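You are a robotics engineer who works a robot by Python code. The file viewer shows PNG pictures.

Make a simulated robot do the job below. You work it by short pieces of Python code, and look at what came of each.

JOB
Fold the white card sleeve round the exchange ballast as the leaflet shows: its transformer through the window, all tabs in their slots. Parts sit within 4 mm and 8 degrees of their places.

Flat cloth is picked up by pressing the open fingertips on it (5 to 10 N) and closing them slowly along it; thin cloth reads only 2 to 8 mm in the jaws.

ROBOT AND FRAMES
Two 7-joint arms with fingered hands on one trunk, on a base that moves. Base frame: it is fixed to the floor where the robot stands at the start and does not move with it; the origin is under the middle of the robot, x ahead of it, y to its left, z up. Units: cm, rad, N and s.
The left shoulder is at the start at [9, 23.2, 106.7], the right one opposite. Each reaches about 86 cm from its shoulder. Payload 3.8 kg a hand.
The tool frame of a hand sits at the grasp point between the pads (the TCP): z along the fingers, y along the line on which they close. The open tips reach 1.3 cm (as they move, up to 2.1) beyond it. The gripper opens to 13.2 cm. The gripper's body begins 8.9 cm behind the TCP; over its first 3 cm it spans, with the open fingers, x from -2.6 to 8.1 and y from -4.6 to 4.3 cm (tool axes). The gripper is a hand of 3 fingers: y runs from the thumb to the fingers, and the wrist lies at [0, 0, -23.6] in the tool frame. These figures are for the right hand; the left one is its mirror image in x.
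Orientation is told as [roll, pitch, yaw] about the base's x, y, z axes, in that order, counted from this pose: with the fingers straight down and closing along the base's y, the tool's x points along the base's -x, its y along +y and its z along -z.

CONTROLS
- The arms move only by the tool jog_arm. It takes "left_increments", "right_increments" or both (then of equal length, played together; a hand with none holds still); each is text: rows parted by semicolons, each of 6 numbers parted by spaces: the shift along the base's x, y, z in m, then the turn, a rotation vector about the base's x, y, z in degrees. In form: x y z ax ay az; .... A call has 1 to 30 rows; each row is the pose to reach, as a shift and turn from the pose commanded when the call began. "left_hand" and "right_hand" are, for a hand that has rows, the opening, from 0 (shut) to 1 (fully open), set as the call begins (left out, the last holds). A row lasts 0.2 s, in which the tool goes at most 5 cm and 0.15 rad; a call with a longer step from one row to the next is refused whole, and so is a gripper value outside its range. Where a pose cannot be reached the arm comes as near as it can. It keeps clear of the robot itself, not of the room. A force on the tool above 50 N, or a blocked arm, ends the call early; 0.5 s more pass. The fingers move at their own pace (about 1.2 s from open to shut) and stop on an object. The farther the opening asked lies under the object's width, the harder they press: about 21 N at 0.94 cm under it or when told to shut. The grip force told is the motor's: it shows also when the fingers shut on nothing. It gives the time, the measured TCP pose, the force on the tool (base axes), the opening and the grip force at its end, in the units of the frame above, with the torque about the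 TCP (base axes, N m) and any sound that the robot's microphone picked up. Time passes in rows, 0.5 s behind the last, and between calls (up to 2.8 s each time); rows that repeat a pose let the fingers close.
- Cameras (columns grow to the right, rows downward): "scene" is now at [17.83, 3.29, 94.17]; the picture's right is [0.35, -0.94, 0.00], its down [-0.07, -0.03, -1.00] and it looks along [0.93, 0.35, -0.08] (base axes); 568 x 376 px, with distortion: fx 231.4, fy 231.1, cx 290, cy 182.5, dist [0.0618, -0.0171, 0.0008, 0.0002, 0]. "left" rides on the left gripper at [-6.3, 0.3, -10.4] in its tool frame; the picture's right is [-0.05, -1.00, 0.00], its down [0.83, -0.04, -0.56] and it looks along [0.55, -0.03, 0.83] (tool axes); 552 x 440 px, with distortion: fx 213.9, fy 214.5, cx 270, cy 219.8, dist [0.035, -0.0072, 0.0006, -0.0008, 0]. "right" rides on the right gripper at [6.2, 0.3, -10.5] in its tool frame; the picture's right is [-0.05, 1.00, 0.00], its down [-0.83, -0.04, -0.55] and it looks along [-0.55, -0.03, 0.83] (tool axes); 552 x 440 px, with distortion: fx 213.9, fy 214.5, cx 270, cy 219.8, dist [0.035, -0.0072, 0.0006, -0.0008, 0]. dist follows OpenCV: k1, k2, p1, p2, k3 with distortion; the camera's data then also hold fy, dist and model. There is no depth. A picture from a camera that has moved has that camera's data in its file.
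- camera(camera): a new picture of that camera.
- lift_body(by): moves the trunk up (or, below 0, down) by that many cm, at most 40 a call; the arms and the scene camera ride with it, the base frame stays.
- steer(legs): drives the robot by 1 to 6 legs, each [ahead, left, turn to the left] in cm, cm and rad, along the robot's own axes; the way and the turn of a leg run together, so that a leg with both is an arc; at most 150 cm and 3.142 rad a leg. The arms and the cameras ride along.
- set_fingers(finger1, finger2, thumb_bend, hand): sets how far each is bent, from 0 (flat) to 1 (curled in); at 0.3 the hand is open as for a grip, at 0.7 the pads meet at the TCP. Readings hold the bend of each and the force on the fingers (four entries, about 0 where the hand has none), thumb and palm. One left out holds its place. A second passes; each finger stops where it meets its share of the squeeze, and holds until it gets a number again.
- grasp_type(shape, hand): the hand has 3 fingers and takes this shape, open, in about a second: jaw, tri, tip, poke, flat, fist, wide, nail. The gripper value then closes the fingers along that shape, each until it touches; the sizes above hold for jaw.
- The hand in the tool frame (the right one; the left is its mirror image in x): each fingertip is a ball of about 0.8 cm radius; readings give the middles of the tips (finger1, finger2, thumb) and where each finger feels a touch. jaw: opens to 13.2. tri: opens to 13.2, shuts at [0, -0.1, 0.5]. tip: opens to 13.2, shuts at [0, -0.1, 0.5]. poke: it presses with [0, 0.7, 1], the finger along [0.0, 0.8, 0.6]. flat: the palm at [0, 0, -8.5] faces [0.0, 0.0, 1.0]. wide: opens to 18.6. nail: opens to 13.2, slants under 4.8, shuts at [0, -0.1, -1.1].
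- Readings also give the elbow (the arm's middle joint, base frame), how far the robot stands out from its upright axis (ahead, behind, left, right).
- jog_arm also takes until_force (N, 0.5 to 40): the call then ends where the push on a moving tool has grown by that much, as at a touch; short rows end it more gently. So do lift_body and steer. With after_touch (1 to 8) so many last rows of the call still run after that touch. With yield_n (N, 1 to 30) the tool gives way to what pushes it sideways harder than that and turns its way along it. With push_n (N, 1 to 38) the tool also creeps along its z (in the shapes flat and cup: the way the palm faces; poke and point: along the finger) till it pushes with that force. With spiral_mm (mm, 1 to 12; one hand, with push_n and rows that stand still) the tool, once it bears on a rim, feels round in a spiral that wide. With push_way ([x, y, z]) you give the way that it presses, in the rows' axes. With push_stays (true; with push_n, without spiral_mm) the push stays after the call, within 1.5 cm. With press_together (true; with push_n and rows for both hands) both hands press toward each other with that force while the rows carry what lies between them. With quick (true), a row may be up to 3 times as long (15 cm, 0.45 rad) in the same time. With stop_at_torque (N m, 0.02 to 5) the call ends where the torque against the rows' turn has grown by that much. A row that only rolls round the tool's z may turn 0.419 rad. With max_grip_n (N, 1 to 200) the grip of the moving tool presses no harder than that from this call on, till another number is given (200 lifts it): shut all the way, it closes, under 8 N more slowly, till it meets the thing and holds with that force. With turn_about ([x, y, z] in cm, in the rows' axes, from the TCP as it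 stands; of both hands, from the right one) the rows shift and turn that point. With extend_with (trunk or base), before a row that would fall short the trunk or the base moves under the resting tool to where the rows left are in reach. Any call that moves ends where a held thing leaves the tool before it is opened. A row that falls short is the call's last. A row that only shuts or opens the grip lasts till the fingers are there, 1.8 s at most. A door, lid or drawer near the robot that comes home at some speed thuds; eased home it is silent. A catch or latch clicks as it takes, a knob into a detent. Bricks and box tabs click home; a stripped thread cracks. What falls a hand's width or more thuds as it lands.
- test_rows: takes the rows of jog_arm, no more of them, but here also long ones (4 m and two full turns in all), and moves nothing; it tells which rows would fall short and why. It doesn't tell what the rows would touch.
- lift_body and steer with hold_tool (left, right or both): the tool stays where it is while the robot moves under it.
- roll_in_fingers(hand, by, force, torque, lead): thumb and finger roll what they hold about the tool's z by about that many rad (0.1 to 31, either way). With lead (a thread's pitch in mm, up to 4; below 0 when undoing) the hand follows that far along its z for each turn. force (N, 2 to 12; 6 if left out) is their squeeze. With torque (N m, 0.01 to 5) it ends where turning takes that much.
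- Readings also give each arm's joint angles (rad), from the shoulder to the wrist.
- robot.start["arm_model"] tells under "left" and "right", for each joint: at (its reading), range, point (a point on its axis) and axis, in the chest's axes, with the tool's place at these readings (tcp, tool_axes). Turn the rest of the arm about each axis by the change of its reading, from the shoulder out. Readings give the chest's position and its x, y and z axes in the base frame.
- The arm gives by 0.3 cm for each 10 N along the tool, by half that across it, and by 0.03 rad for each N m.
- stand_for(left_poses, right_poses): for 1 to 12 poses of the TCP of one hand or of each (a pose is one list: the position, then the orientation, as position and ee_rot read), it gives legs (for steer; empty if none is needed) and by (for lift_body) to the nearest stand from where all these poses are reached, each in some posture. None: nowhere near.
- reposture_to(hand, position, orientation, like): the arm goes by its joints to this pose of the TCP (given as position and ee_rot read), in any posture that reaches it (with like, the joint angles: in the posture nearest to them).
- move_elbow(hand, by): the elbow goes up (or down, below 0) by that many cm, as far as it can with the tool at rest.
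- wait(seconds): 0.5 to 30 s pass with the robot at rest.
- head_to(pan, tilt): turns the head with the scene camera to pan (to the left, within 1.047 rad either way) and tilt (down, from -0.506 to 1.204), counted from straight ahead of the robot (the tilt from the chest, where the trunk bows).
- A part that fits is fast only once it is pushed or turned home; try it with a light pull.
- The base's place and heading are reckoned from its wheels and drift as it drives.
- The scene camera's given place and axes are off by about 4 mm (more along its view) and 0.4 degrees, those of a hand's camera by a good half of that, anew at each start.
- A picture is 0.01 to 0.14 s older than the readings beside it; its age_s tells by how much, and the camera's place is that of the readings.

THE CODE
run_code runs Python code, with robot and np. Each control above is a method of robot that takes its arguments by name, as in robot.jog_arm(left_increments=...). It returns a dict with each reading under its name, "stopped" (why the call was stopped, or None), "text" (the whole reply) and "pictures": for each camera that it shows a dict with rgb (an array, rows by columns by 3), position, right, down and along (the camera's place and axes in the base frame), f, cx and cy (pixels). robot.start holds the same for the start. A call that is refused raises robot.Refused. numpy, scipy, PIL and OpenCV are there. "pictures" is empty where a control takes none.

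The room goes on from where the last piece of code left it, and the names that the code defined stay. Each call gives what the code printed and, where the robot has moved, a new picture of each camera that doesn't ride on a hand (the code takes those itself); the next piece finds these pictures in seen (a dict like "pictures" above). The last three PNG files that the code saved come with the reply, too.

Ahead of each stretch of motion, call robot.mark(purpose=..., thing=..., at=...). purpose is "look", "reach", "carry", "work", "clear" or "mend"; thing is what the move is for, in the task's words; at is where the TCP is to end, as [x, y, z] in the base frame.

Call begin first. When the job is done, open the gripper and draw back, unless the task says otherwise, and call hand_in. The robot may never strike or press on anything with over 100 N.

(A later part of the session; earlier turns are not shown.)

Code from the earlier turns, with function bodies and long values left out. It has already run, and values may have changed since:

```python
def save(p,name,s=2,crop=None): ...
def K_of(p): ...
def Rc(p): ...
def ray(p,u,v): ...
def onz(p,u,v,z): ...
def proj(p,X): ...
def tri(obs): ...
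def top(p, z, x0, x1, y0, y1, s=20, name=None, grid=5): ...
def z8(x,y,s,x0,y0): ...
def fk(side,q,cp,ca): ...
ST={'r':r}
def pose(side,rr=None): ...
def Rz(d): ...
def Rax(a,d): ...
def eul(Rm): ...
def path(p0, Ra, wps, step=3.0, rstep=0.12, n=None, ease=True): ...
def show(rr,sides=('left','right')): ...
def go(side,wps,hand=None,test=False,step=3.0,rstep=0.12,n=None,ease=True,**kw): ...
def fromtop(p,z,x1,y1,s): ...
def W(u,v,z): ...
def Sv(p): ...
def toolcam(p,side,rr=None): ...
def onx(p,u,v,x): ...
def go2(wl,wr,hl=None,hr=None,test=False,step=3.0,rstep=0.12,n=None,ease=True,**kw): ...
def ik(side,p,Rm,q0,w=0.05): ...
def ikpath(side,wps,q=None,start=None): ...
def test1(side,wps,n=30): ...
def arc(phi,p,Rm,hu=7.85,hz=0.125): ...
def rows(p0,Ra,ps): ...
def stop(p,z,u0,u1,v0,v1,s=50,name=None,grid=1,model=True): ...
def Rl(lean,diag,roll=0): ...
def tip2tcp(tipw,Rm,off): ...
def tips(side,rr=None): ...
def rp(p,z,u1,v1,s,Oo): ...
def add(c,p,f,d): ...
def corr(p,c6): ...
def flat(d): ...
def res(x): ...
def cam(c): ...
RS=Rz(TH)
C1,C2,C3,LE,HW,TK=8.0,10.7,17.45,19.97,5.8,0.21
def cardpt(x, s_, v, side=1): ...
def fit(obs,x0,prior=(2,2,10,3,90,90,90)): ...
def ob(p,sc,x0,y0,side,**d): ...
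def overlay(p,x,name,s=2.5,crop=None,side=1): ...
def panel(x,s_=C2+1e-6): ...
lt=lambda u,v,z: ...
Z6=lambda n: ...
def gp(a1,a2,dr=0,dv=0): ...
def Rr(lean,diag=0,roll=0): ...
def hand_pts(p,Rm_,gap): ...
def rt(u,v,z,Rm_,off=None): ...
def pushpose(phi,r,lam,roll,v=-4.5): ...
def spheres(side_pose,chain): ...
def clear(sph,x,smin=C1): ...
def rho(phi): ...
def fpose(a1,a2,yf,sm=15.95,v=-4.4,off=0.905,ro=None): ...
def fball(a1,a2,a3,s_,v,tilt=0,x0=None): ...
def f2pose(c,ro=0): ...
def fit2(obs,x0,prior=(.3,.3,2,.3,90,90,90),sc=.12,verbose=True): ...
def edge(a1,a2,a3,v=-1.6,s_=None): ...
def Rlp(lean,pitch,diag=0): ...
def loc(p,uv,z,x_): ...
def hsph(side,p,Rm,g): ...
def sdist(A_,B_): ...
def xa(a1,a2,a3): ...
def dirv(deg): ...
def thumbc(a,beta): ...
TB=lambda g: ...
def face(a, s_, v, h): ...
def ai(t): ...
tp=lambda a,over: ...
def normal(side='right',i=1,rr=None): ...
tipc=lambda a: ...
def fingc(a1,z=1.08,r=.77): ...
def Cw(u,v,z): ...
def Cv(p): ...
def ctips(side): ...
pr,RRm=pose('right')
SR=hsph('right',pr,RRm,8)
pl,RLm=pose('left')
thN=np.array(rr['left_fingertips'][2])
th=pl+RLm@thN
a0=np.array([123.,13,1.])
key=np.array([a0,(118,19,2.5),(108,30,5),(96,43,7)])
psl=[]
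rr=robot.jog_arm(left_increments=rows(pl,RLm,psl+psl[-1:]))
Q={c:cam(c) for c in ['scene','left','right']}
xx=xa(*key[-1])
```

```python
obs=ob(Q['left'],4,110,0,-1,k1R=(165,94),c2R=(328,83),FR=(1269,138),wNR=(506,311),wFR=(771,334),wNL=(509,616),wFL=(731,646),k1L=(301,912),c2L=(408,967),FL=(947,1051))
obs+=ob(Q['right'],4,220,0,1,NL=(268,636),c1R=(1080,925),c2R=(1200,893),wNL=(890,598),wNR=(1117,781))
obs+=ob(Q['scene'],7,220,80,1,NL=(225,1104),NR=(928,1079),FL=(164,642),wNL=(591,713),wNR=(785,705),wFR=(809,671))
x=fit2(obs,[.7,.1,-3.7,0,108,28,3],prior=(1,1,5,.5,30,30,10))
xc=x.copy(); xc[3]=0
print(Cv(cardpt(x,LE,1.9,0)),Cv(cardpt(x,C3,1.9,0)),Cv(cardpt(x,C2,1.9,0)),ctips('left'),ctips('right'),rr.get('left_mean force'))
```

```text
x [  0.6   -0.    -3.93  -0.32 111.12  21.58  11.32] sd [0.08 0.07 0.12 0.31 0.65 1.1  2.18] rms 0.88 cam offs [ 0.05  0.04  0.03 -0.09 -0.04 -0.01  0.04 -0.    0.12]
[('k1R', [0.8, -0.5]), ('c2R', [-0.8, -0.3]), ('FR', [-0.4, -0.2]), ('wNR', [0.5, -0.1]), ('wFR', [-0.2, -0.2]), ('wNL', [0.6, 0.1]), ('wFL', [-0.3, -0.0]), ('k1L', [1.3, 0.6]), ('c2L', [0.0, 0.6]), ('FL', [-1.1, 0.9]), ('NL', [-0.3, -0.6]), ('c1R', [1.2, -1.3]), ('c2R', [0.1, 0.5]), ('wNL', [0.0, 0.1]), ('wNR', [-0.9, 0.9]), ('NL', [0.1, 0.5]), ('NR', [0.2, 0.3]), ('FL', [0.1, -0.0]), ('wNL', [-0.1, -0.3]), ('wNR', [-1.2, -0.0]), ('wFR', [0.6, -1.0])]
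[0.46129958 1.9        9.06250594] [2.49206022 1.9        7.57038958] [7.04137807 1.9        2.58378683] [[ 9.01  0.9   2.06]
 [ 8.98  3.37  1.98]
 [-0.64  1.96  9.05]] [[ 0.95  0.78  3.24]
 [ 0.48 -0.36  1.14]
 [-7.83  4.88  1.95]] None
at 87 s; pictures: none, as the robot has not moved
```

```python
from scipy.optimize import minimize
LL=np.array([2.7,6.75,2.52])
def tip2(a):
    c=np.radians(np.cumsum(a)); return np.array([8+(LL*np.cos(c)).sum(),.105+(LL*np.sin(c)).sum()])
def simu(a,r,cmds,k=.65,el=(13.8,13.8,13.8),K=19,show_=True):
    a=np.array(a,float); r=np.array(r,float); el=np.array(el); out=[]
    for j in range(len(cmds)-1):
        for t in np.linspace(0,1,6)[1:]:
            c=cmds[j]*(1-t)+cmds[j+1]*t
            def E(b):
                d=np.abs(b-r); e=np.where(d<el,.5*k*d*d,k*el*(d-el/2)).sum()*np.pi/180
                return e+.5*K*((tip2(b)-c)**2).sum()
            a=minimize(E,a,method='BFGS',options=dict(gtol=1e-8)).x
            r=np.clip(r,a-el,a+el)
        F=K*(c-tip2(a)); out.append((a.copy(),r.copy(),F))
        if show_: print('cmd',c.round(2),'tip',tip2(a).round(2),'a',a.round(0),'rest',r.round(0),'F',F.round(1),'dir',np.degrees(np.arctan2(-F[1],-F[0])).round(0),'clr',round(clear(SR,xa(*a)),2))
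    return out
SR=hsph('right',*pose('right'),8)
a0=xc[4:].copy(); c0=tip2(a0)+np.array([7.4,-9.0])/19
D=np.array([(0,0),(-.4,-.35),(-.8,-.75),(-1,-1.05),(-.85,-1.25),(-.4,-1.3),(.1,-1.3),(.55,-1.3)])
print('A'); o=simu(a0,[109.5,7.8,0],c0+D)
print('B'); o=simu(a0,[103,1.6,0],c0+D,el=(20,20,20))
```

```text
A
cmd [0.4  8.24] tip [0.08 8.57] a [106.  32.   7.] rest [110.  19.   0.] F [ 6.1 -6.2] dir 134.0 clr 1.05
cmd [-0.    7.84] tip [-0.3   8.12] a [107.  35.   6.] rest [110.  21.   0.] F [ 5.7 -5.3] dir 137.0 clr 0.49
cmd [-0.2   7.54] tip [-0.5  7.8] a [107.  38.   6.] rest [110.  24.   0.] F [ 5.7 -4.9] dir 139.0 clr 0.13
cmd [-0.05  7.34] tip [-0.39  7.61] a [101.  46.   6.] rest [110.  32.   0.] F [ 6.5 -5.1] dir 142.0 clr 0.02
cmd [0.4  7.29] tip [0.05 7.56] a [90. 57.  6.] rest [104.  43.   0.] F [ 6.7 -5.1] dir 142.0 clr 0.17
cmd [0.9  7.29] tip [0.59 7.54] a [79. 68.  6.] rest [93. 55.  0.] F [ 5.9 -4.7] dir 141.0 clr 0.48
cmd [1.35 7.29] tip [1.06 7.53] a [70. 77.  6.] rest [84. 63.  0.] F [ 5.4 -4.5] dir 140.0 clr 0.84
B
cmd [0.4  8.24] tip [0.08 8.6 ] a [108.  30.  10.] rest [103.  10.   0.] F [ 6.1 -6.9] dir 131.0 clr 1.09
cmd [-0.    7.84] tip [-0.3   8.15] a [108.  33.   9.] rest [103.  13.   0.] F [ 5.7 -5.9] dir 134.0 clr 0.53
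cmd [-0.2   7.54] tip [-0.5   7.83] a [108.  36.   9.] rest [103.  16.   0.] F [ 5.6 -5.5] dir 136.0 clr 0.17
cmd [-0.05  7.34] tip [-0.39  7.64] a [102.  44.   9.] rest [103.  24.   0.] F [ 6.4 -5.7] dir 139.0 clr 0.05
cmd [0.4  7.29] tip [-0.    7.62] a [93. 53. 10.] rest [103.  33.   0.] F [ 7.6 -6.3] dir 140.0 clr 0.2
cmd [0.9  7.29] tip [0.44 7.66] a [84. 61. 12.] rest [103.  41.   0.] F [ 8.7 -7.1] dir 141.0 clr 0.47
cmd [1.35 7.29] tip [0.92 7.65] a [74. 70. 11.] rest [94. 50.  0.] F [ 8.1 -6.8] dir 140.0 clr 0.79
at 87 s; pictures: none, as the robot has not moved
```

```python
D=np.array([(0,0),(-.2,-.17),(-.45,-.42),(-.65,-.68),(-.6,-.9),(-.3,-1.0),(.05,-1.02),(.35,-1.02),(.5,-1.02)])
o=simu(a0,[109.5,7.8,0],c0+D)
pr,RRm=pose('right')
robot.mark(purpose='mend',thing='white card sleeve',at=pr.tolist())
rr=robot.jog_arm(right_increments=Z6(3),push_n=19,push_way=[0,0,-1],push_stays=True); ST['r']=rr; show(rr); print(ctips('right'))
pl,RLm=pose('left'); thN=np.array(rr['left_fingertips'][2]); th=pl+RLm@thN
CR=RS@Rz(xc[2]); psl=[]
for i,(du,dz) in enumerate(D[1:]):
    dp=np.interp(dz,[-1.02,0],[-5,0]); Rm=Rax([0,0,1],-2*(i+1)/8)@Rax(CR[:,1],dp)@RLm
    c=th+CR@np.array([du,0,dz]); psl.append((c-Rm@thN,Rm)); print(Cv(c).round(2),Cv(psl[-1][0]+Rm@np.array([1.2,5.8,.53])).round(2),Cv(fingc(o[i][0][0],1.8)).round(2),Cv(cardpt(xa(*o[i][0]),C2,2,-1)).round(2))
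```

```text
cmd [0.6  8.42] tip [0.27 8.78] a [106.  31.   7.] rest [110.  17.   0.] F [ 6.3 -6.7] dir 133.0 clr 1.31
cmd [0.35 8.17] tip [0.03 8.49] a [106.  33.   6.] rest [110.  20.   0.] F [ 6.1 -6.1] dir 135.0 clr 0.96
cmd [0.15 7.91] tip [-0.17  8.21] a [105.  36.   6.] rest [110.  23.   0.] F [ 6.  -5.7] dir 137.0 clr 0.63
cmd [0.2  7.69] tip [-0.15  7.99] a [101.  43.   7.] rest [110.  29.   0.] F [ 6.6 -5.7] dir 139.0 clr 0.46
cmd [0.5  7.59] tip [0.13 7.89] a [93. 52.  7.] rest [107.  38.   0.] F [ 6.9 -5.7] dir 140.0 clr 0.52
cmd [0.85 7.57] tip [0.53 7.84] a [84. 61.  6.] rest [98. 48.  0.] F [ 6.1 -5.1] dir 140.0 clr 0.68
cmd [1.15 7.57] tip [0.85 7.83] a [77. 68.  6.] rest [91. 54.  0.] F [ 5.7 -4.9] dir 139.0 clr 0.88
cmd [1.3  7.57] tip [1.01 7.83] a [74. 70.  6.] rest [88. 57.  0.] F [ 5.5 -4.8] dir 139.0 clr 0.99
stopped: None t 88.2
left [67.54, -6.96, 90.61] [-0.627, -0.022, -1.385] F [-2.2, 0.4, 3.1] M [-0.02, 0.06, 0.0] gap 9.96 grip 0.1 
   tips [[-1.25, 5.77, 0.55], [1.22, 5.85, 0.55], [0.04, -5.66, 0.51]] ff [0.0, 0.0, 0.0, 0.1, 3.9, 0.0] q [1.656, 0.143, -1.545, 0.593, -0.977, 1.805, -2.416]
right [59.05, -8.1, 87.12] [0.074, 1.001, -1.879] F [-0.2, -0.3, 20.0] M [-0.36, -0.89, -0.11] gap 8.01 grip 0.1 
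   tips [[1.26, 4.83, 0.5], [-1.21, 4.78, 0.55], [-0.03, -4.86, 0.45]] ff [0.0, 19.1, 0.1, 0.1, 0.0, 0.0] q [0.175, 0.571, -0.576, 2.36, 0.564, -0.997, 1.501]
   left_mean force : [-3.18, -0.29, 4.16]
   left_touch : [None, None, [-0.02, -5.05, -0.04]]
   right_mean force : [-0.5, -0.08, 16.38]
   right_still pressing with : 19
   right_touch : [None, [-1.62, 5.07, 1.32], None]
   right joints allow a turn about the tool's z of : [1.745, -6.283]
[[ 0.94  0.66  3.1 ]
 [ 0.33 -0.48  1.  ]
 [-7.8   4.8   1.66]]
[-0.29  1.88  8.35] [9.04 3.2  1.72] [8.42 1.9  1.8 ] [7.36 2.   2.73]
[-0.54  1.88  8.1 ] [8.93 3.16 1.67] [8.42 1.9  1.8 ] [7.35 2.   2.73]
[-0.74  1.88  7.84] [8.88 3.11 1.62] [8.44 1.9  1.8 ] [7.38 2.   2.74]
[-0.69  1.88  7.62] [9.05 3.07 1.58] [8.56 1.9  1.8 ] [7.59 2.   2.78]
[-0.39  1.88  7.52] [9.41 3.03 1.57] [8.79 1.9  1.8 ] [7.97 2.   2.81]
[-0.04  1.88  7.5 ] [9.77 2.98 1.56] [9.06 1.9  1.8 ] [8.39 2.   2.78]
[0.26 1.88 7.5 ] [10.08  2.94  1.56] [9.27 1.9  1.8 ] [8.69 2.   2.72]
[0.41 1.88 7.5 ] [10.23  2.9   1.56] [9.38 1.9  1.8 ] [8.83 2.   2.68]
at 88 s; pictures: scene
```

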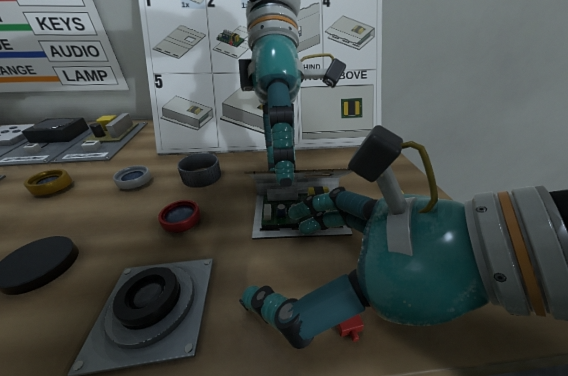

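```python
Q={c:cam(c) for c in ['scene','left','right']}
print(ctips('left'))
overlay(Q['scene'],xc,'s.png',7,(220,80,400,250)); overlay(Q['right'],xc,'r.png',4,(220,0,550,300)); overlay(Q['left'],xc,'l.png',4,(110,0,450,280),side=-1)
```

```text
[[ 9.19  0.79  1.81]
 [ 9.16  3.26  1.71]
 [-0.09  1.88  8.52]]
at 88 s; pictures: s.png, r.png, l.png
```

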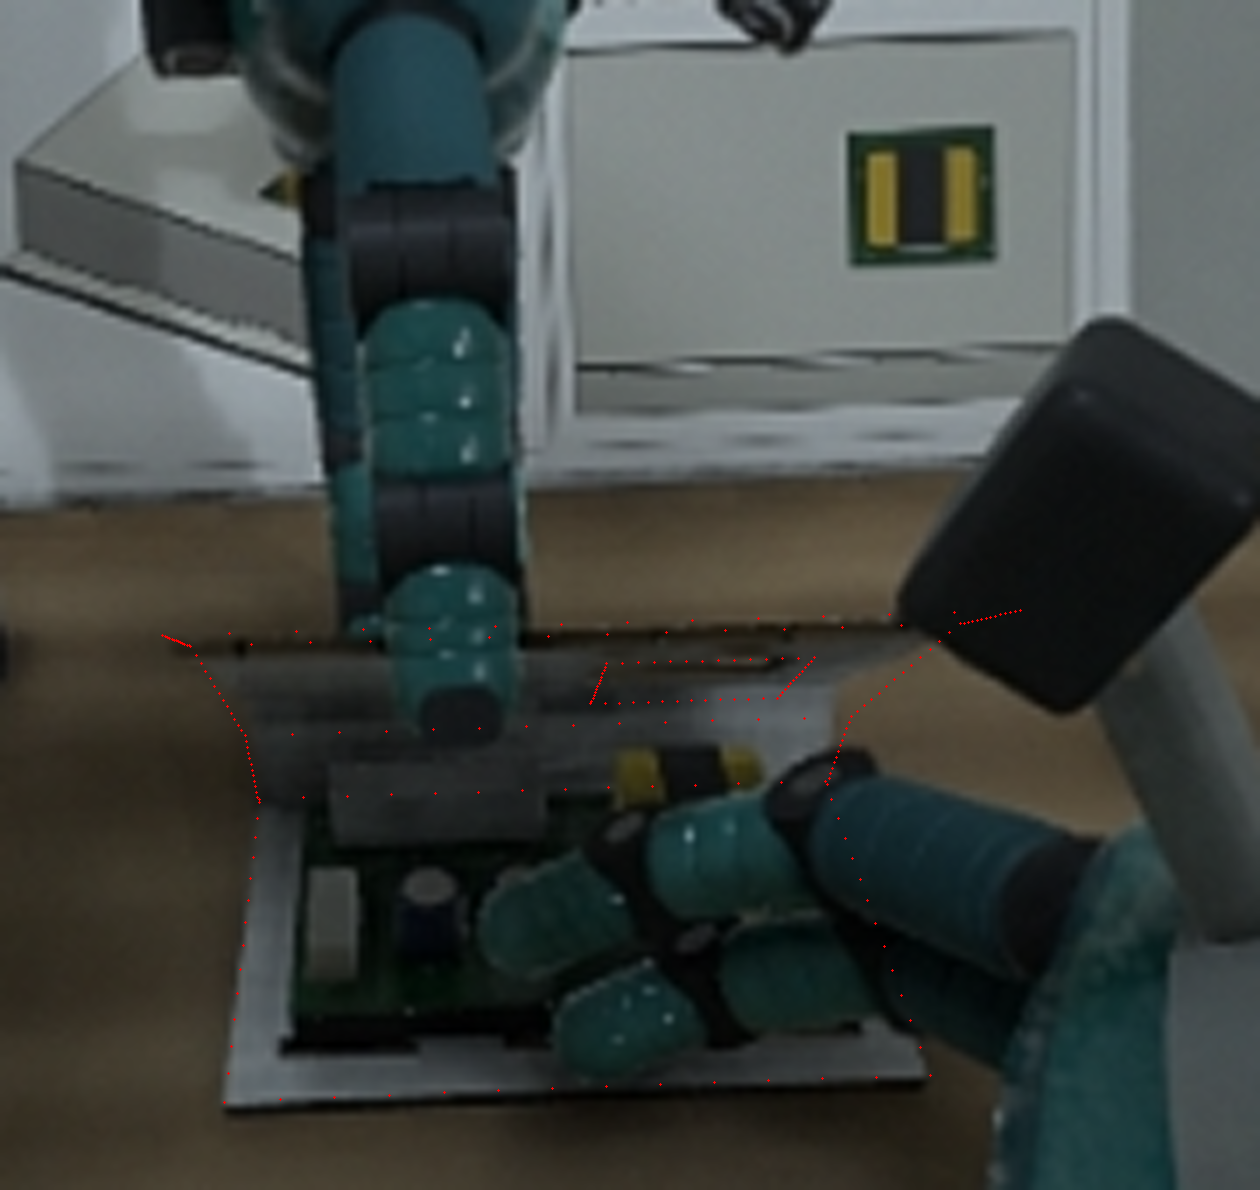

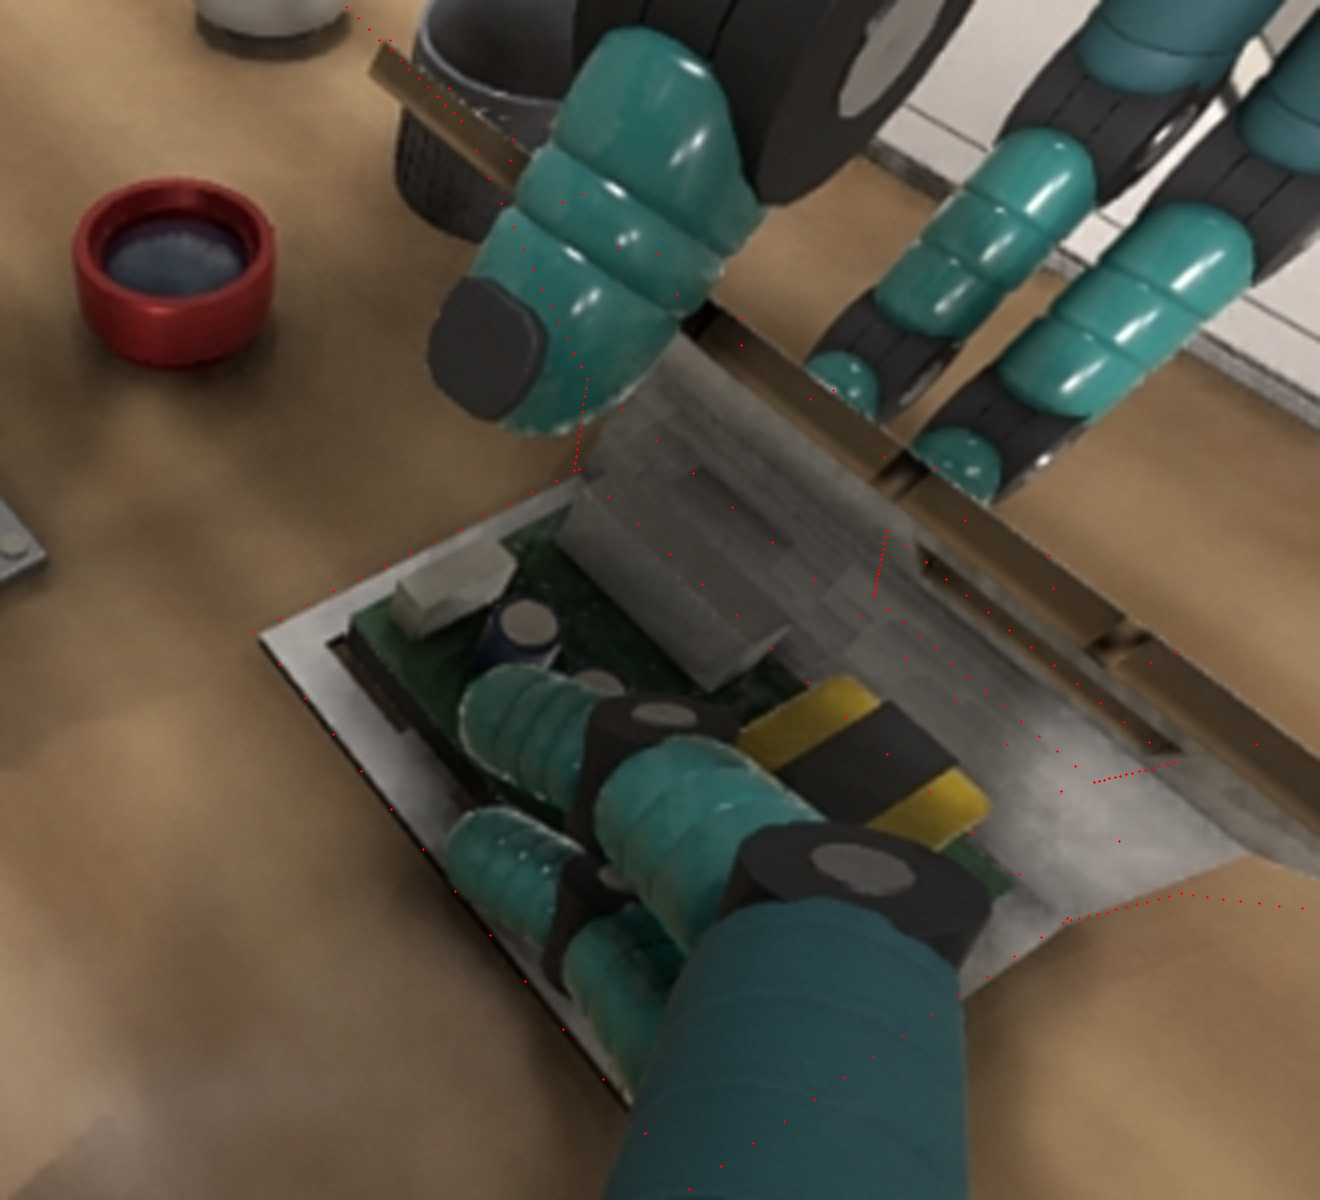

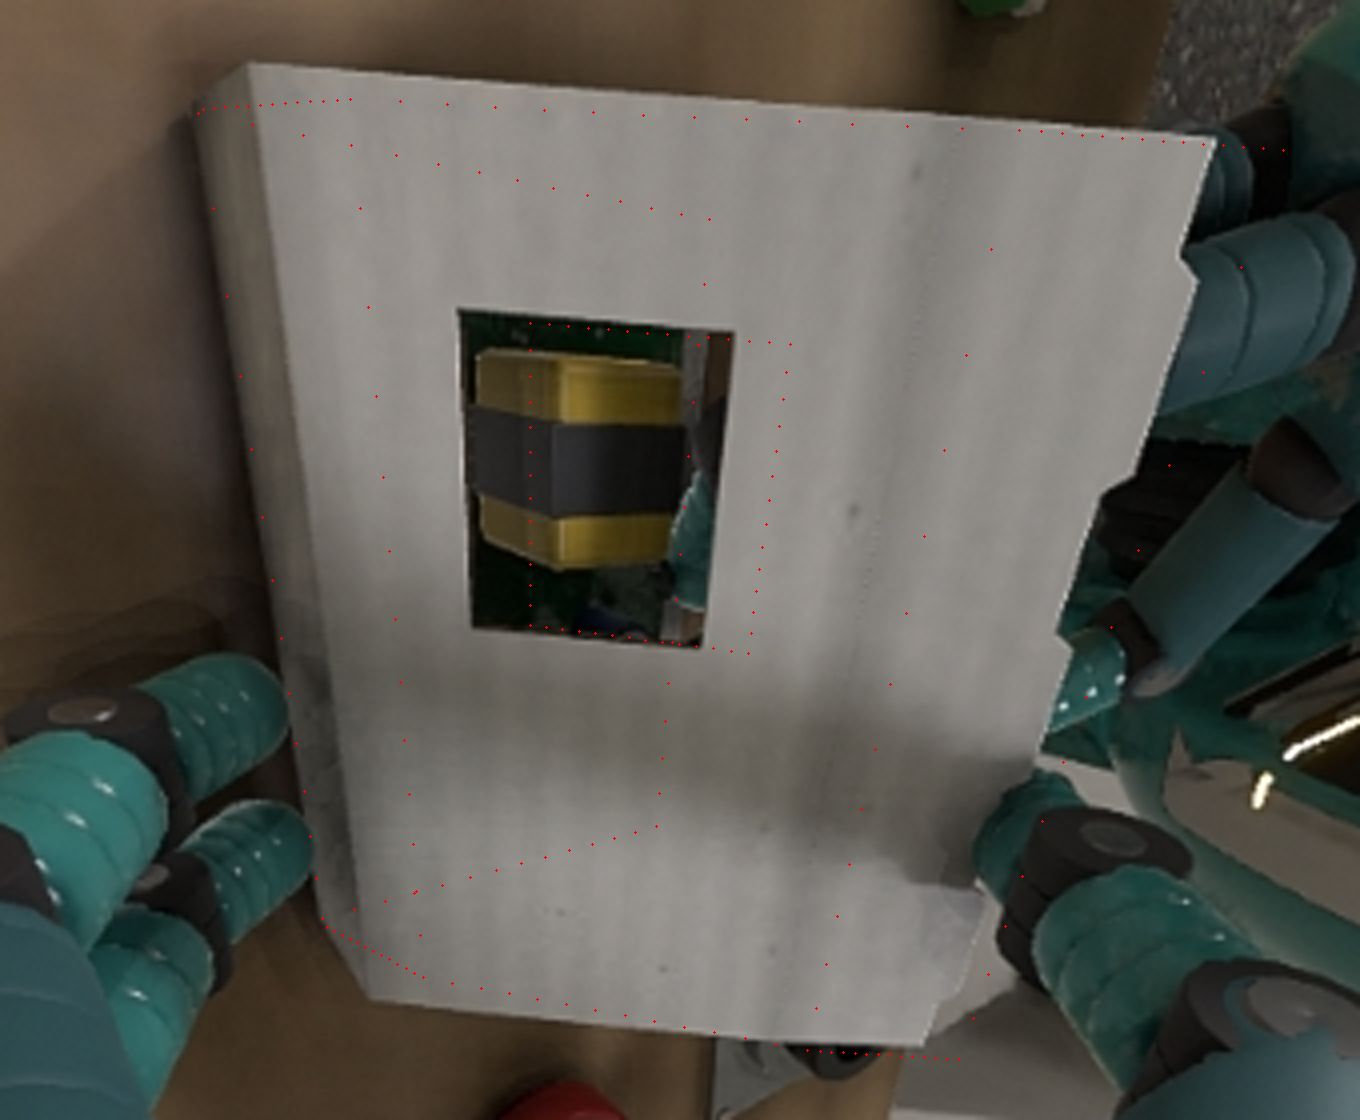

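```python
obs=ob(Q['left'],4,110,0,-1,k1R=(193,104),c2R=(247,62),FR=(1217,138),wNR=(457,309),wFR=(737,332),wNL=(471,629),wFL=(703,650),k1L=(320,918),c2L=(371,999),FL=(924,1046))
obs+=ob(Q['right'],4,220,0,1,NL=(260,636),c1R=(1070,925),c2R=(1252,856),FL=(371,75),wNR=(1152,753),wFL=(912,537))+ob(Q['right'],4,220,0,-1,FL=(386,43))
obs+=ob(Q['scene'],7,220,80,1,NL=(225,1104),NR=(926,1079),c2R=(838,690))
x=fit2(obs,[.6,0,-3.9,0,88,50,3],prior=(.3,.3,1,.5,30,30,10))
xc=x.copy(); xc[3]=0
print(Cv(cardpt(x,LE,1.9,0)),Cv(cardpt(x,C3,1.9,0)),Cv(cardpt(x,C2,1.9,0)),ctips('left'),ctips('right'),Rz(-xc[2])@RS.T@np.array(rr['left_force']))
```

```text
x [ 6.10e-01 -6.00e-02 -3.76e+00 -3.80e-01  8.82e+01  5.21e+01  6.40e+00] sd [0.07 0.07 0.11 0.32 0.62 0.74 1.1 ] rms 0.7 cam offs [ 0.05  0.01 -0.1  -0.05  0.07  0.05  0.01 -0.07  0.12]
[('k1R', [-0.3, -0.2]), ('c2R', [-0.1, 0.0]), ('FR', [-0.3, 0.0]), ('wNR', [0.9, -0.1]), ('wFR', [-0.2, -0.1]), ('wNL', [0.5, -0.3]), ('wFL', [-0.1, -0.3]), ('k1L', [0.4, 0.5]), ('c2L', [-0.5, 0.2]), ('FL', [-0.4, 0.4]), ('NL', [-0.3, 0.0]), ('c1R', [-0.0, -0.5]), ('c2R', [0.5, -0.4]), ('FL', [0.2, -0.9]), ('wNR', [-1.2, 0.9]), ('wFL', [0.9, 0.0]), ('FL', [-0.4, 0.7]), ('NL', [-0.0, 0.5]), ('NR', [0.4, -0.0]), ('c2R', [-0.1, -1.1])]
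[0.84131525 1.9        8.49361183] [2.9383365  1.9        7.09614916] [8.10275545 1.9        2.74973951] [[ 9.18  0.83  1.81]
 [ 9.16  3.3   1.71]
 [-0.09  1.94  8.52]] [[ 0.93  0.72  3.1 ]
 [ 0.32 -0.41  1.  ]
 [-7.8   4.88  1.66]] [-2.1149786   0.72585504  3.1       ]
at 88 s; pictures: none, as the robot has not moved
```

```python
pl,RLm=pose('left'); thN=np.array(rr['left_fingertips'][2]); th=pl+RLm@thN
pr,RRm=pose('right'); CR=RS@Rz(xc[2]); psl=[];psr=[]
for k,dz in zip([.4,.85,1,1,1],[0,0,.45,.95,1.2]):
    Rm=Rax([0,0,1],-.6*k)@Rax(CR[:,1],3.2*k)@RLm; psl.append((th-Rm@thN,Rm)); psr.append((pr+np.array([0,0,dz]),RRm))
print([Cv(psl[-1][0]+Rm@np.array(t)).round(2) for t in rr['left_fingertips']],Cv(fingc(xc[4],1.25)))
robot.mark(purpose='mend',thing='exchange ballast',at=(pr+np.array([0,0,.3])).tolist())
rr=robot.jog_arm(left_increments=rows(pl,RLm,psl),right_increments=rows(pr,RRm,psr)); ST['r']=rr; show(rr); [normal('left',i) for i in range(3)]; normal(); print(ctips('left'),ctips('right'))
Q={c:cam(c) for c in ['scene','left','right']}
overlay(Q['scene'],xc,'s.png',10,(235,145,375,255)); overlay(Q['right'],xc,'r.png',5,(260,60,550,300)); overlay(Q['left'],xc,'l.png',4,(110,0,450,280),side=-1)
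```

```text
[array([8.78, 0.73, 1.3 ]), array([8.78, 3.2 , 1.2 ]), array([-0.09,  1.94,  8.52])] [8.91147887 1.9        1.25      ]
stopped: None t 89.7
left [67.62, -7.05, 90.28] [-0.677, -0.021, -1.392] F [-1.8, 0.9, 2.0] M [0.01, 0.0, 0.01] gap 10.11 grip 0.1 
   tips [[-1.25, 5.77, 0.55], [1.1, 5.91, 0.46], [0.06, -5.92, 0.45]] ff [0.1, 0.6, 0.0, 0.0, 2.6, 0.1] q [1.648, 0.035, -1.553, 0.37, -0.979, 1.901, -2.52]
right [59.1, -8.17, 87.46] [0.011, 0.979, -1.931] F [-0.6, -0.5, -0.8] M [0.04, 0.01, -0.02] gap 7.95 grip 0.1 
   tips [[1.26, 4.83, 0.5], [-1.21, 4.62, 0.56], [-0.03, -4.86, 0.45]] ff [0.0, 0.2, 0.0, 0.0, 0.0, 0.0] q [0.192, 0.572, -0.562, 2.368, 0.6, -1.037, 1.525]
   left_touch : [None, [1.33, 5.19, 1.0], [-0.01, -5.26, -0.08]]
   left joints allow a turn about the tool's z of : [0.524, -5.585]
   right joints allow a turn about the tool's z of : [1.745, -6.283]
left 0 no touch
left 1 ball-contact [ 0.89 -0.26 -0.03] normal -2.0 F(sleeve) [-1.6  1.3  2. ] ff [0.1, 0.6, 0.0, 0.0, 2.6, 0.1]
left 2 ball-contact [-0.84  0.1  -0.  ] normal -180.0 F(sleeve) [-1.6  1.3  2. ] ff [0.1, 0.6, 0.0, 0.0, 2.6, 0.1]
right 1 no touch
[[ 9.04  0.69  1.26]
 [ 9.14  3.04  1.2 ]
 [-0.04  1.9   8.64]] [[ 1.01  0.65  3.26]
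 [ 0.18 -0.4   1.17]
 [-7.77  4.8   2.15]]
at 90 s; pictures: scene, s.png, r.png, l.png
```

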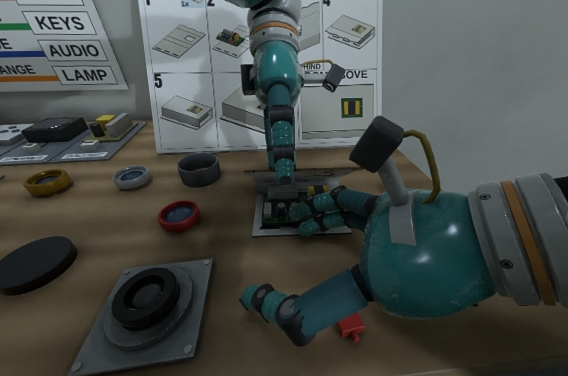

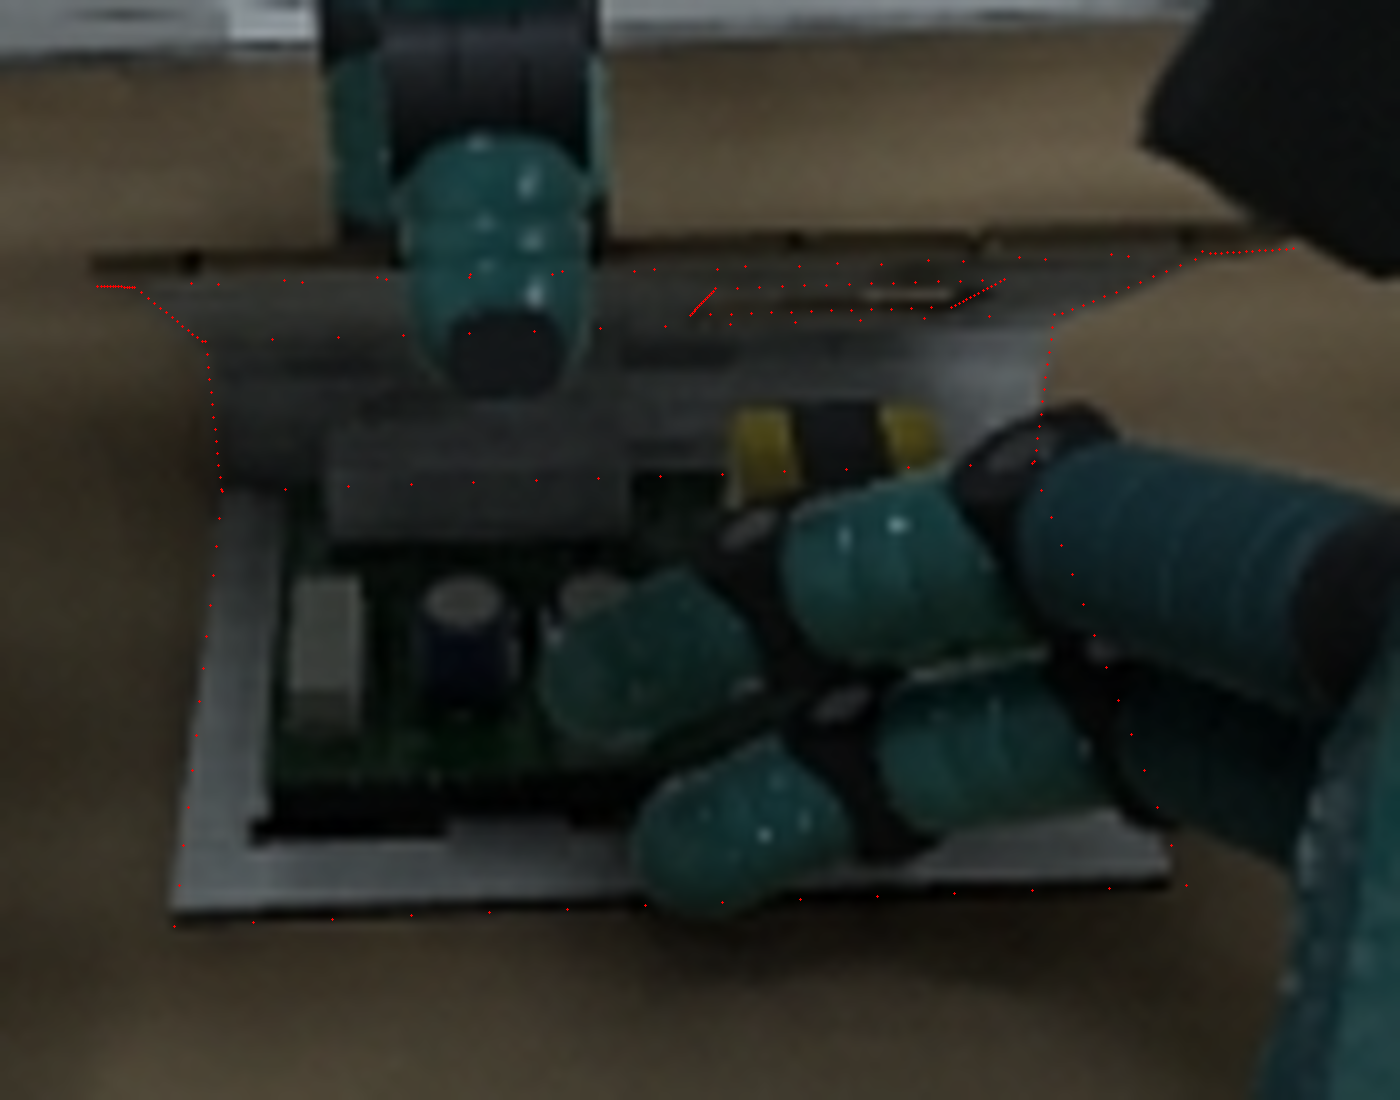

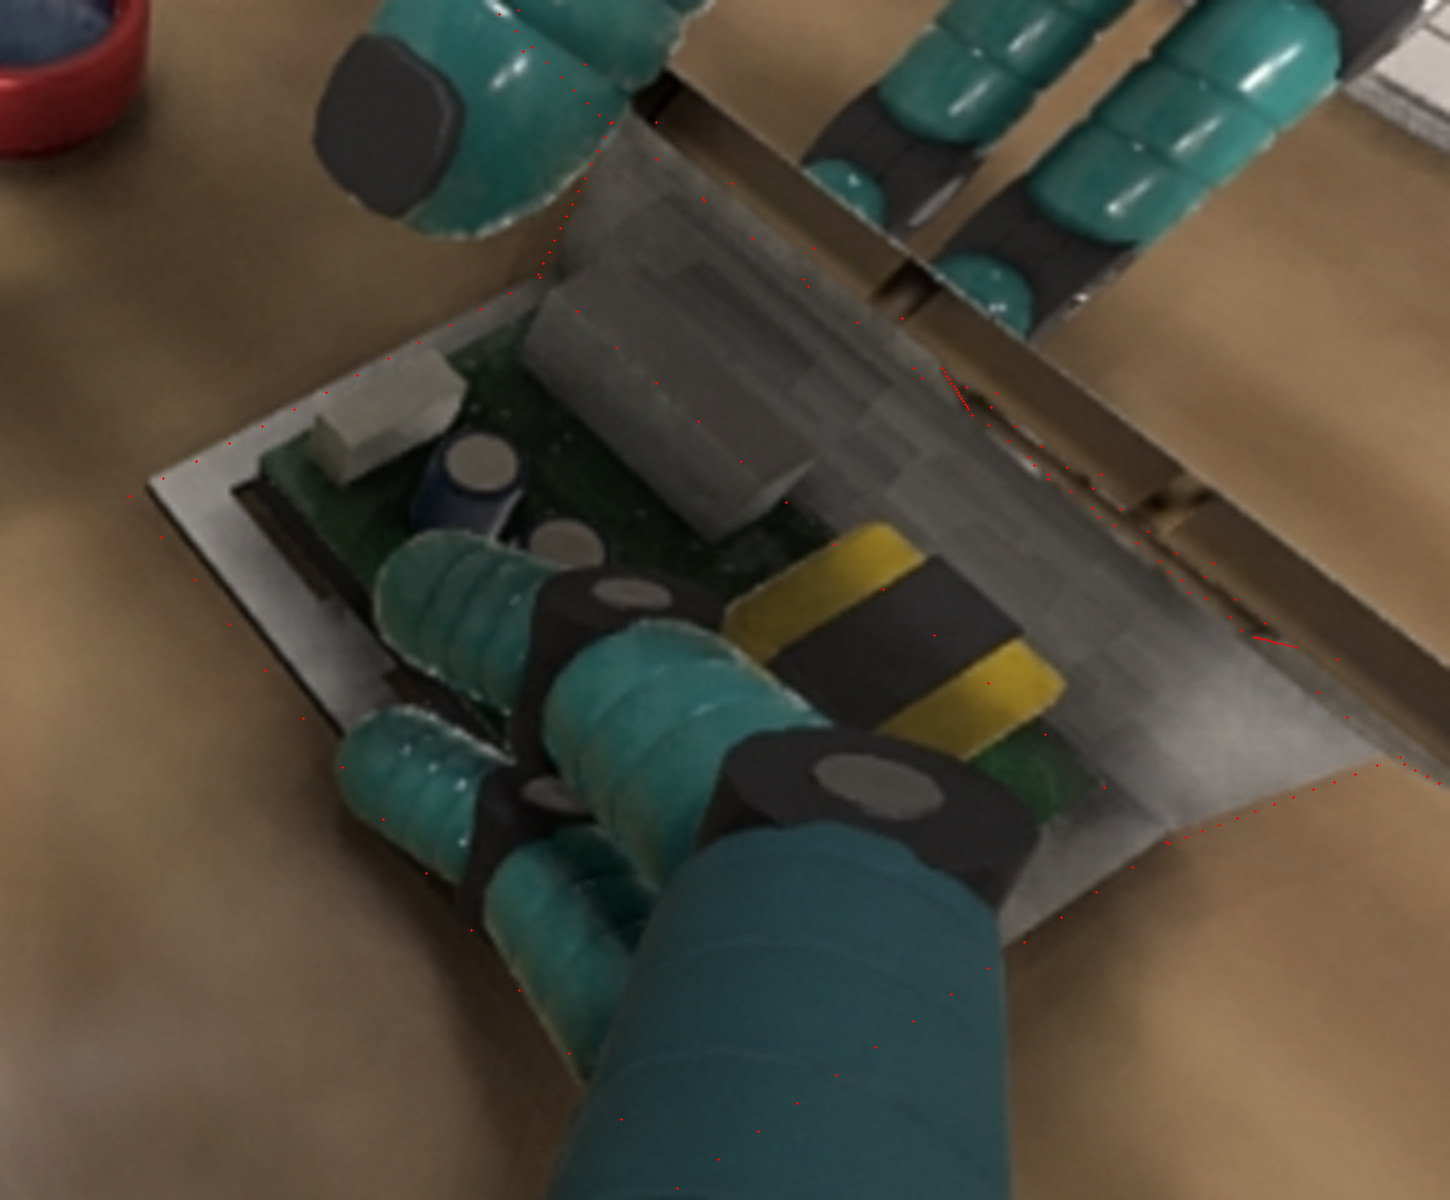

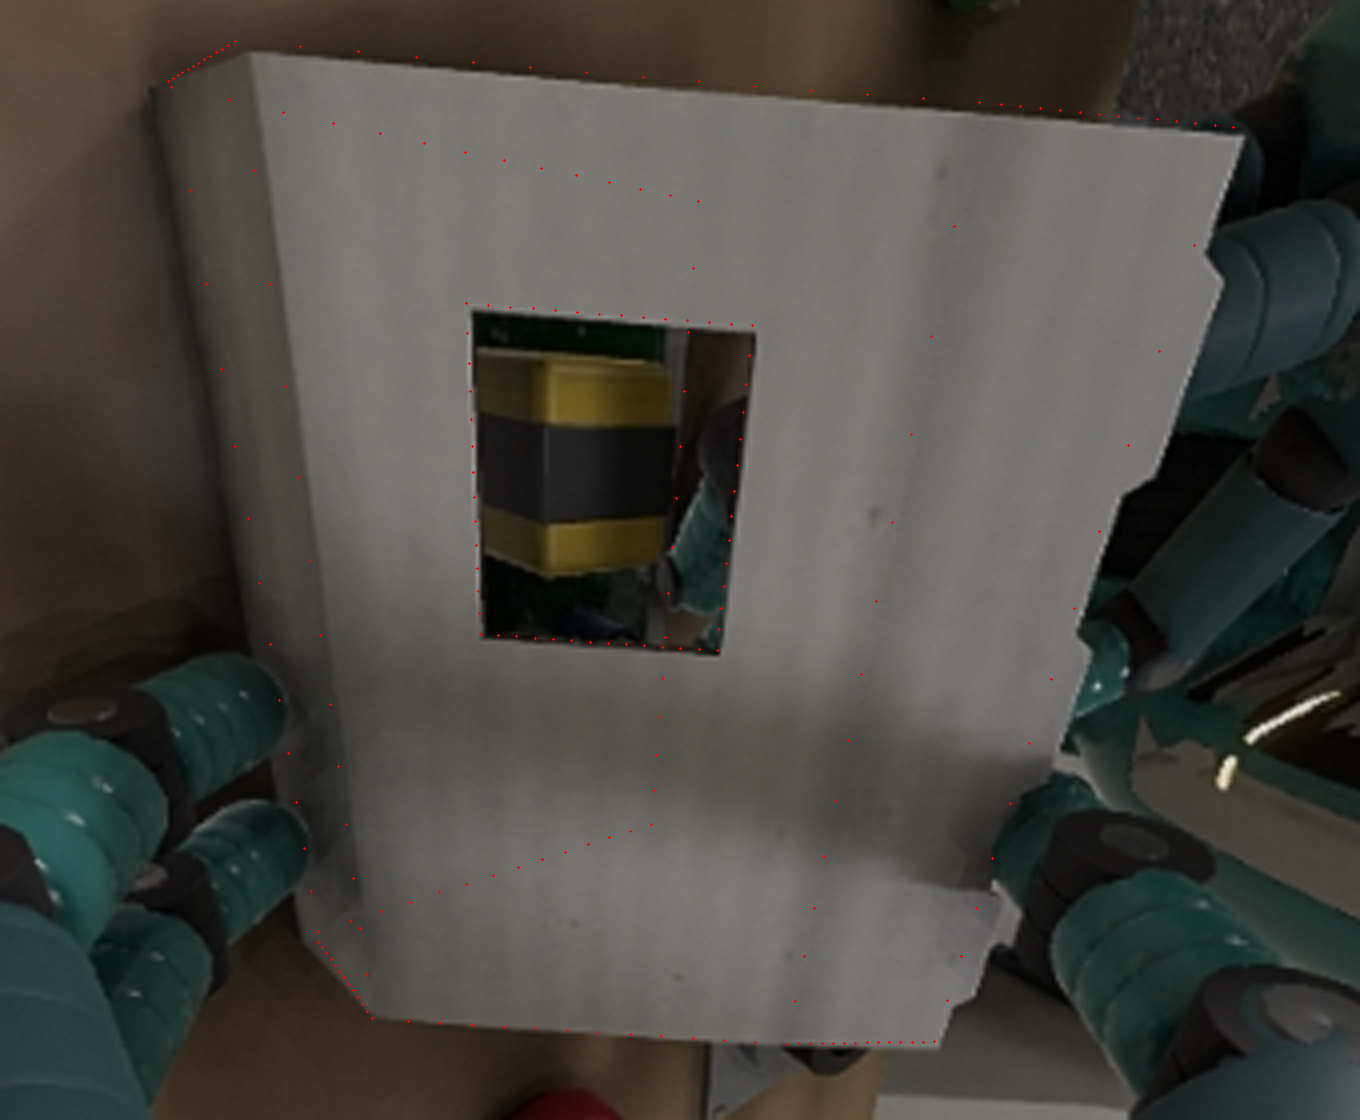

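```python
obs=ob(Q['left'],4,110,0,-1,k1R=(150,90),c2R=(249,52),FR=(1245,135),wNR=(471,309),wFR=(758,333),wNL=(482,637),wFL=(722,657),k1L=(304,941),c2L=(375,1017),FL=(941,1048))
obs+=ob(Q['right'],5,260,60,1,NL=(147,482),c1R=(1172,831),c2R=(1385,755))
obs+=ob(Q['scene'],10,235,145,1,NL=(169,910),NR=(1169,872),FL=(93,272))
x=fit2(obs,[.8,0,-3.9,0,92,48,3],prior=(.3,.3,1,.5,30,30,10))
xc=x.copy(); xc[3]=0
def meas(lst):
    for nm,sc,x0,y0,pts in lst: print(nm,{k:loc(Q[nm],z8(*v,sc,x0,y0),z,xc)[:2].tolist() for k,(v,z) in pts.items()})
meas([('right',5,260,60,dict(NL=((147,482),.25),s1F=((230,490),.25),bFL=((259,464),.81),bBR=((1106,783),.81),coreBL=((928,555),3.26),coreBR=((1022,641),3.26))),
      ('left',4,110,0,dict(coreBR=((543,425),3.26),coreBL=((546,521),3.26),coreFR=((675,427),3.26),coreFL=((667,517),3.26)))])
print(ctips('left'),ctips('right'))
```

```text
x [ 0.86 -0.   -3.93 -0.4  94.16 44.92  7.41] sd [0.08 0.07 0.11 0.33 0.64 1.39 3.85] rms 0.48 cam offs [ 0.08 -0.   -0.03 -0.07  0.    0.04 -0.02 -0.    0.04]
[('k1R', [-0.1, -0.7]), ('c2R', [-0.2, 0.1]), ('FR', [-0.2, -0.1]), ('wNR', [0.5, 0.3]), ('wFR', [-0.1, -0.0]), ('wNL', [0.7, 0.2]), ('wFL', [-0.4, -0.1]), ('k1L', [0.1, -0.0]), ('c2L', [0.3, 0.1]), ('FL', [-0.9, 0.7]), ('NL', [-0.5, 0.5]), ('c1R', [0.1, -0.3]), ('c2R', [0.1, -0.0]), ('NL', [0.1, -0.0]), ('NR', [0.3, -0.0]), ('FL', [-0.3, -0.0])]
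right {'NL': [0.09, 5.77], 's1F': [1.07, 4.96], 'bFL': [1.38, 4.79], 'bBR': [7.2, -4.85], 'coreBL': [5.3, -1.69], 'coreBR': [5.26, -2.96]}
left {'coreBR': [4.94, -2.9], 'coreBL': [4.9, -1.77], 'coreFR': [2.73, -2.9], 'coreFL': [2.76, -1.73]}
[[ 8.8   0.64  1.26]
 [ 8.89  2.99  1.2 ]
 [-0.29  1.82  8.64]] [[ 0.76  0.57  3.26]
 [-0.07 -0.48  1.17]
 [-8.03  4.7   2.15]]
at 90 s; pictures: none, as the robot has not moved
```

```python
pr,RRm=pose('right'); f2=pr+RRm@np.array(rr['right_fingertips'][1]); c0_=Cv(f2)
psr=[(pr+Cw(u,-.55,z)-f2,RRm) for u,z in [(.2,1.28),(.5,1.3),(.75,1.3),(.95,1.3),(1.07,1.3),(1.1,1.3)]]
print(round(clear(hsph('right',*psr[-1],8),xc),2),sdist(hsph('right',*psr[-1],8),hsph('left',*pose('left'),10.1)))
robot.mark(purpose='mend',thing='exchange ballast',at=psr[-1][0].tolist())
rr=robot.jog_arm(right_increments=rows(pr,RRm,psr)); ST['r']=rr; show(rr); [normal('left',i) for i in range(3)]; normal(); print(ctips('left'),ctips('right'))
Q={c:cam(c) for c in ['scene','left','right']}
overlay(Q['scene'],xc,'s.png',10,(235,145,375,255)); overlay(Q['right'],xc,'r.png',5,(250,60,540,300)); overlay(Q['left'],xc,'l.png',4,(110,0,450,280),side=-1)
```

```text
0.65 (3.47, (21, 30))
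stopped: None t 91.4
left [67.61, -7.06, 90.23] [-0.677, -0.021, -1.392] F [-1.4, -0.7, 2.9] M [0.01, -0.03, -0.01] gap 10.03 grip 0.0 
   tips [[-1.13, 5.94, 0.5], [1.14, 5.78, 0.46], [0.06, -5.92, 0.45]] ff [0.4, 1.0, 0.1, 0.0, 3.0, 0.0] q [1.646, 0.033, -1.555, 0.368, -0.979, 1.901, -2.522]
right [60.22, -7.96, 87.44] [0.004, 0.979, -1.937] F [0.4, -0.2, 0.5] M [0.01, 0.06, -0.02] gap 7.93 grip 0.0 
   tips [[1.26, 4.83, 0.5], [-1.19, 4.68, 0.47], [-0.03, -4.86, 0.45]] ff [0.0, 0.4, 0.1, 0.0, 0.1, 0.0] q [0.22, 0.574, -0.552, 2.339, 0.63, -1.031, 1.518]
   left_touch : [None, [1.29, 5.24, 0.95], [-0.14, -5.31, -0.13]]
   right joints allow a turn about the tool's z of : [1.92, -6.283]
left 0 no touch
left 1 ball-contact [ 0.72 -0.18  0.05] normal 4.0 F(sleeve) [-1.5 -0.4  2.9] ff [0.4, 1.0, 0.1, 0.0, 3.0, 0.0]
left 2 ball-contact [-0.83  0.23 -0.07] normal -175.0 F(sleeve) [-1.5 -0.4  2.9] ff [0.4, 1.0, 0.1, 0.0, 3.0, 0.0]
right 1 no touch
[[ 8.95  0.75  1.14]
 [ 8.78  3.02  1.23]
 [-0.3   1.81  8.59]] [[ 1.9   0.61  3.22]
 [ 1.09 -0.52  1.2 ]
 [-6.9   4.74  2.15]]
at 91 s; pictures: scene, s.png, r.png, l.png
```

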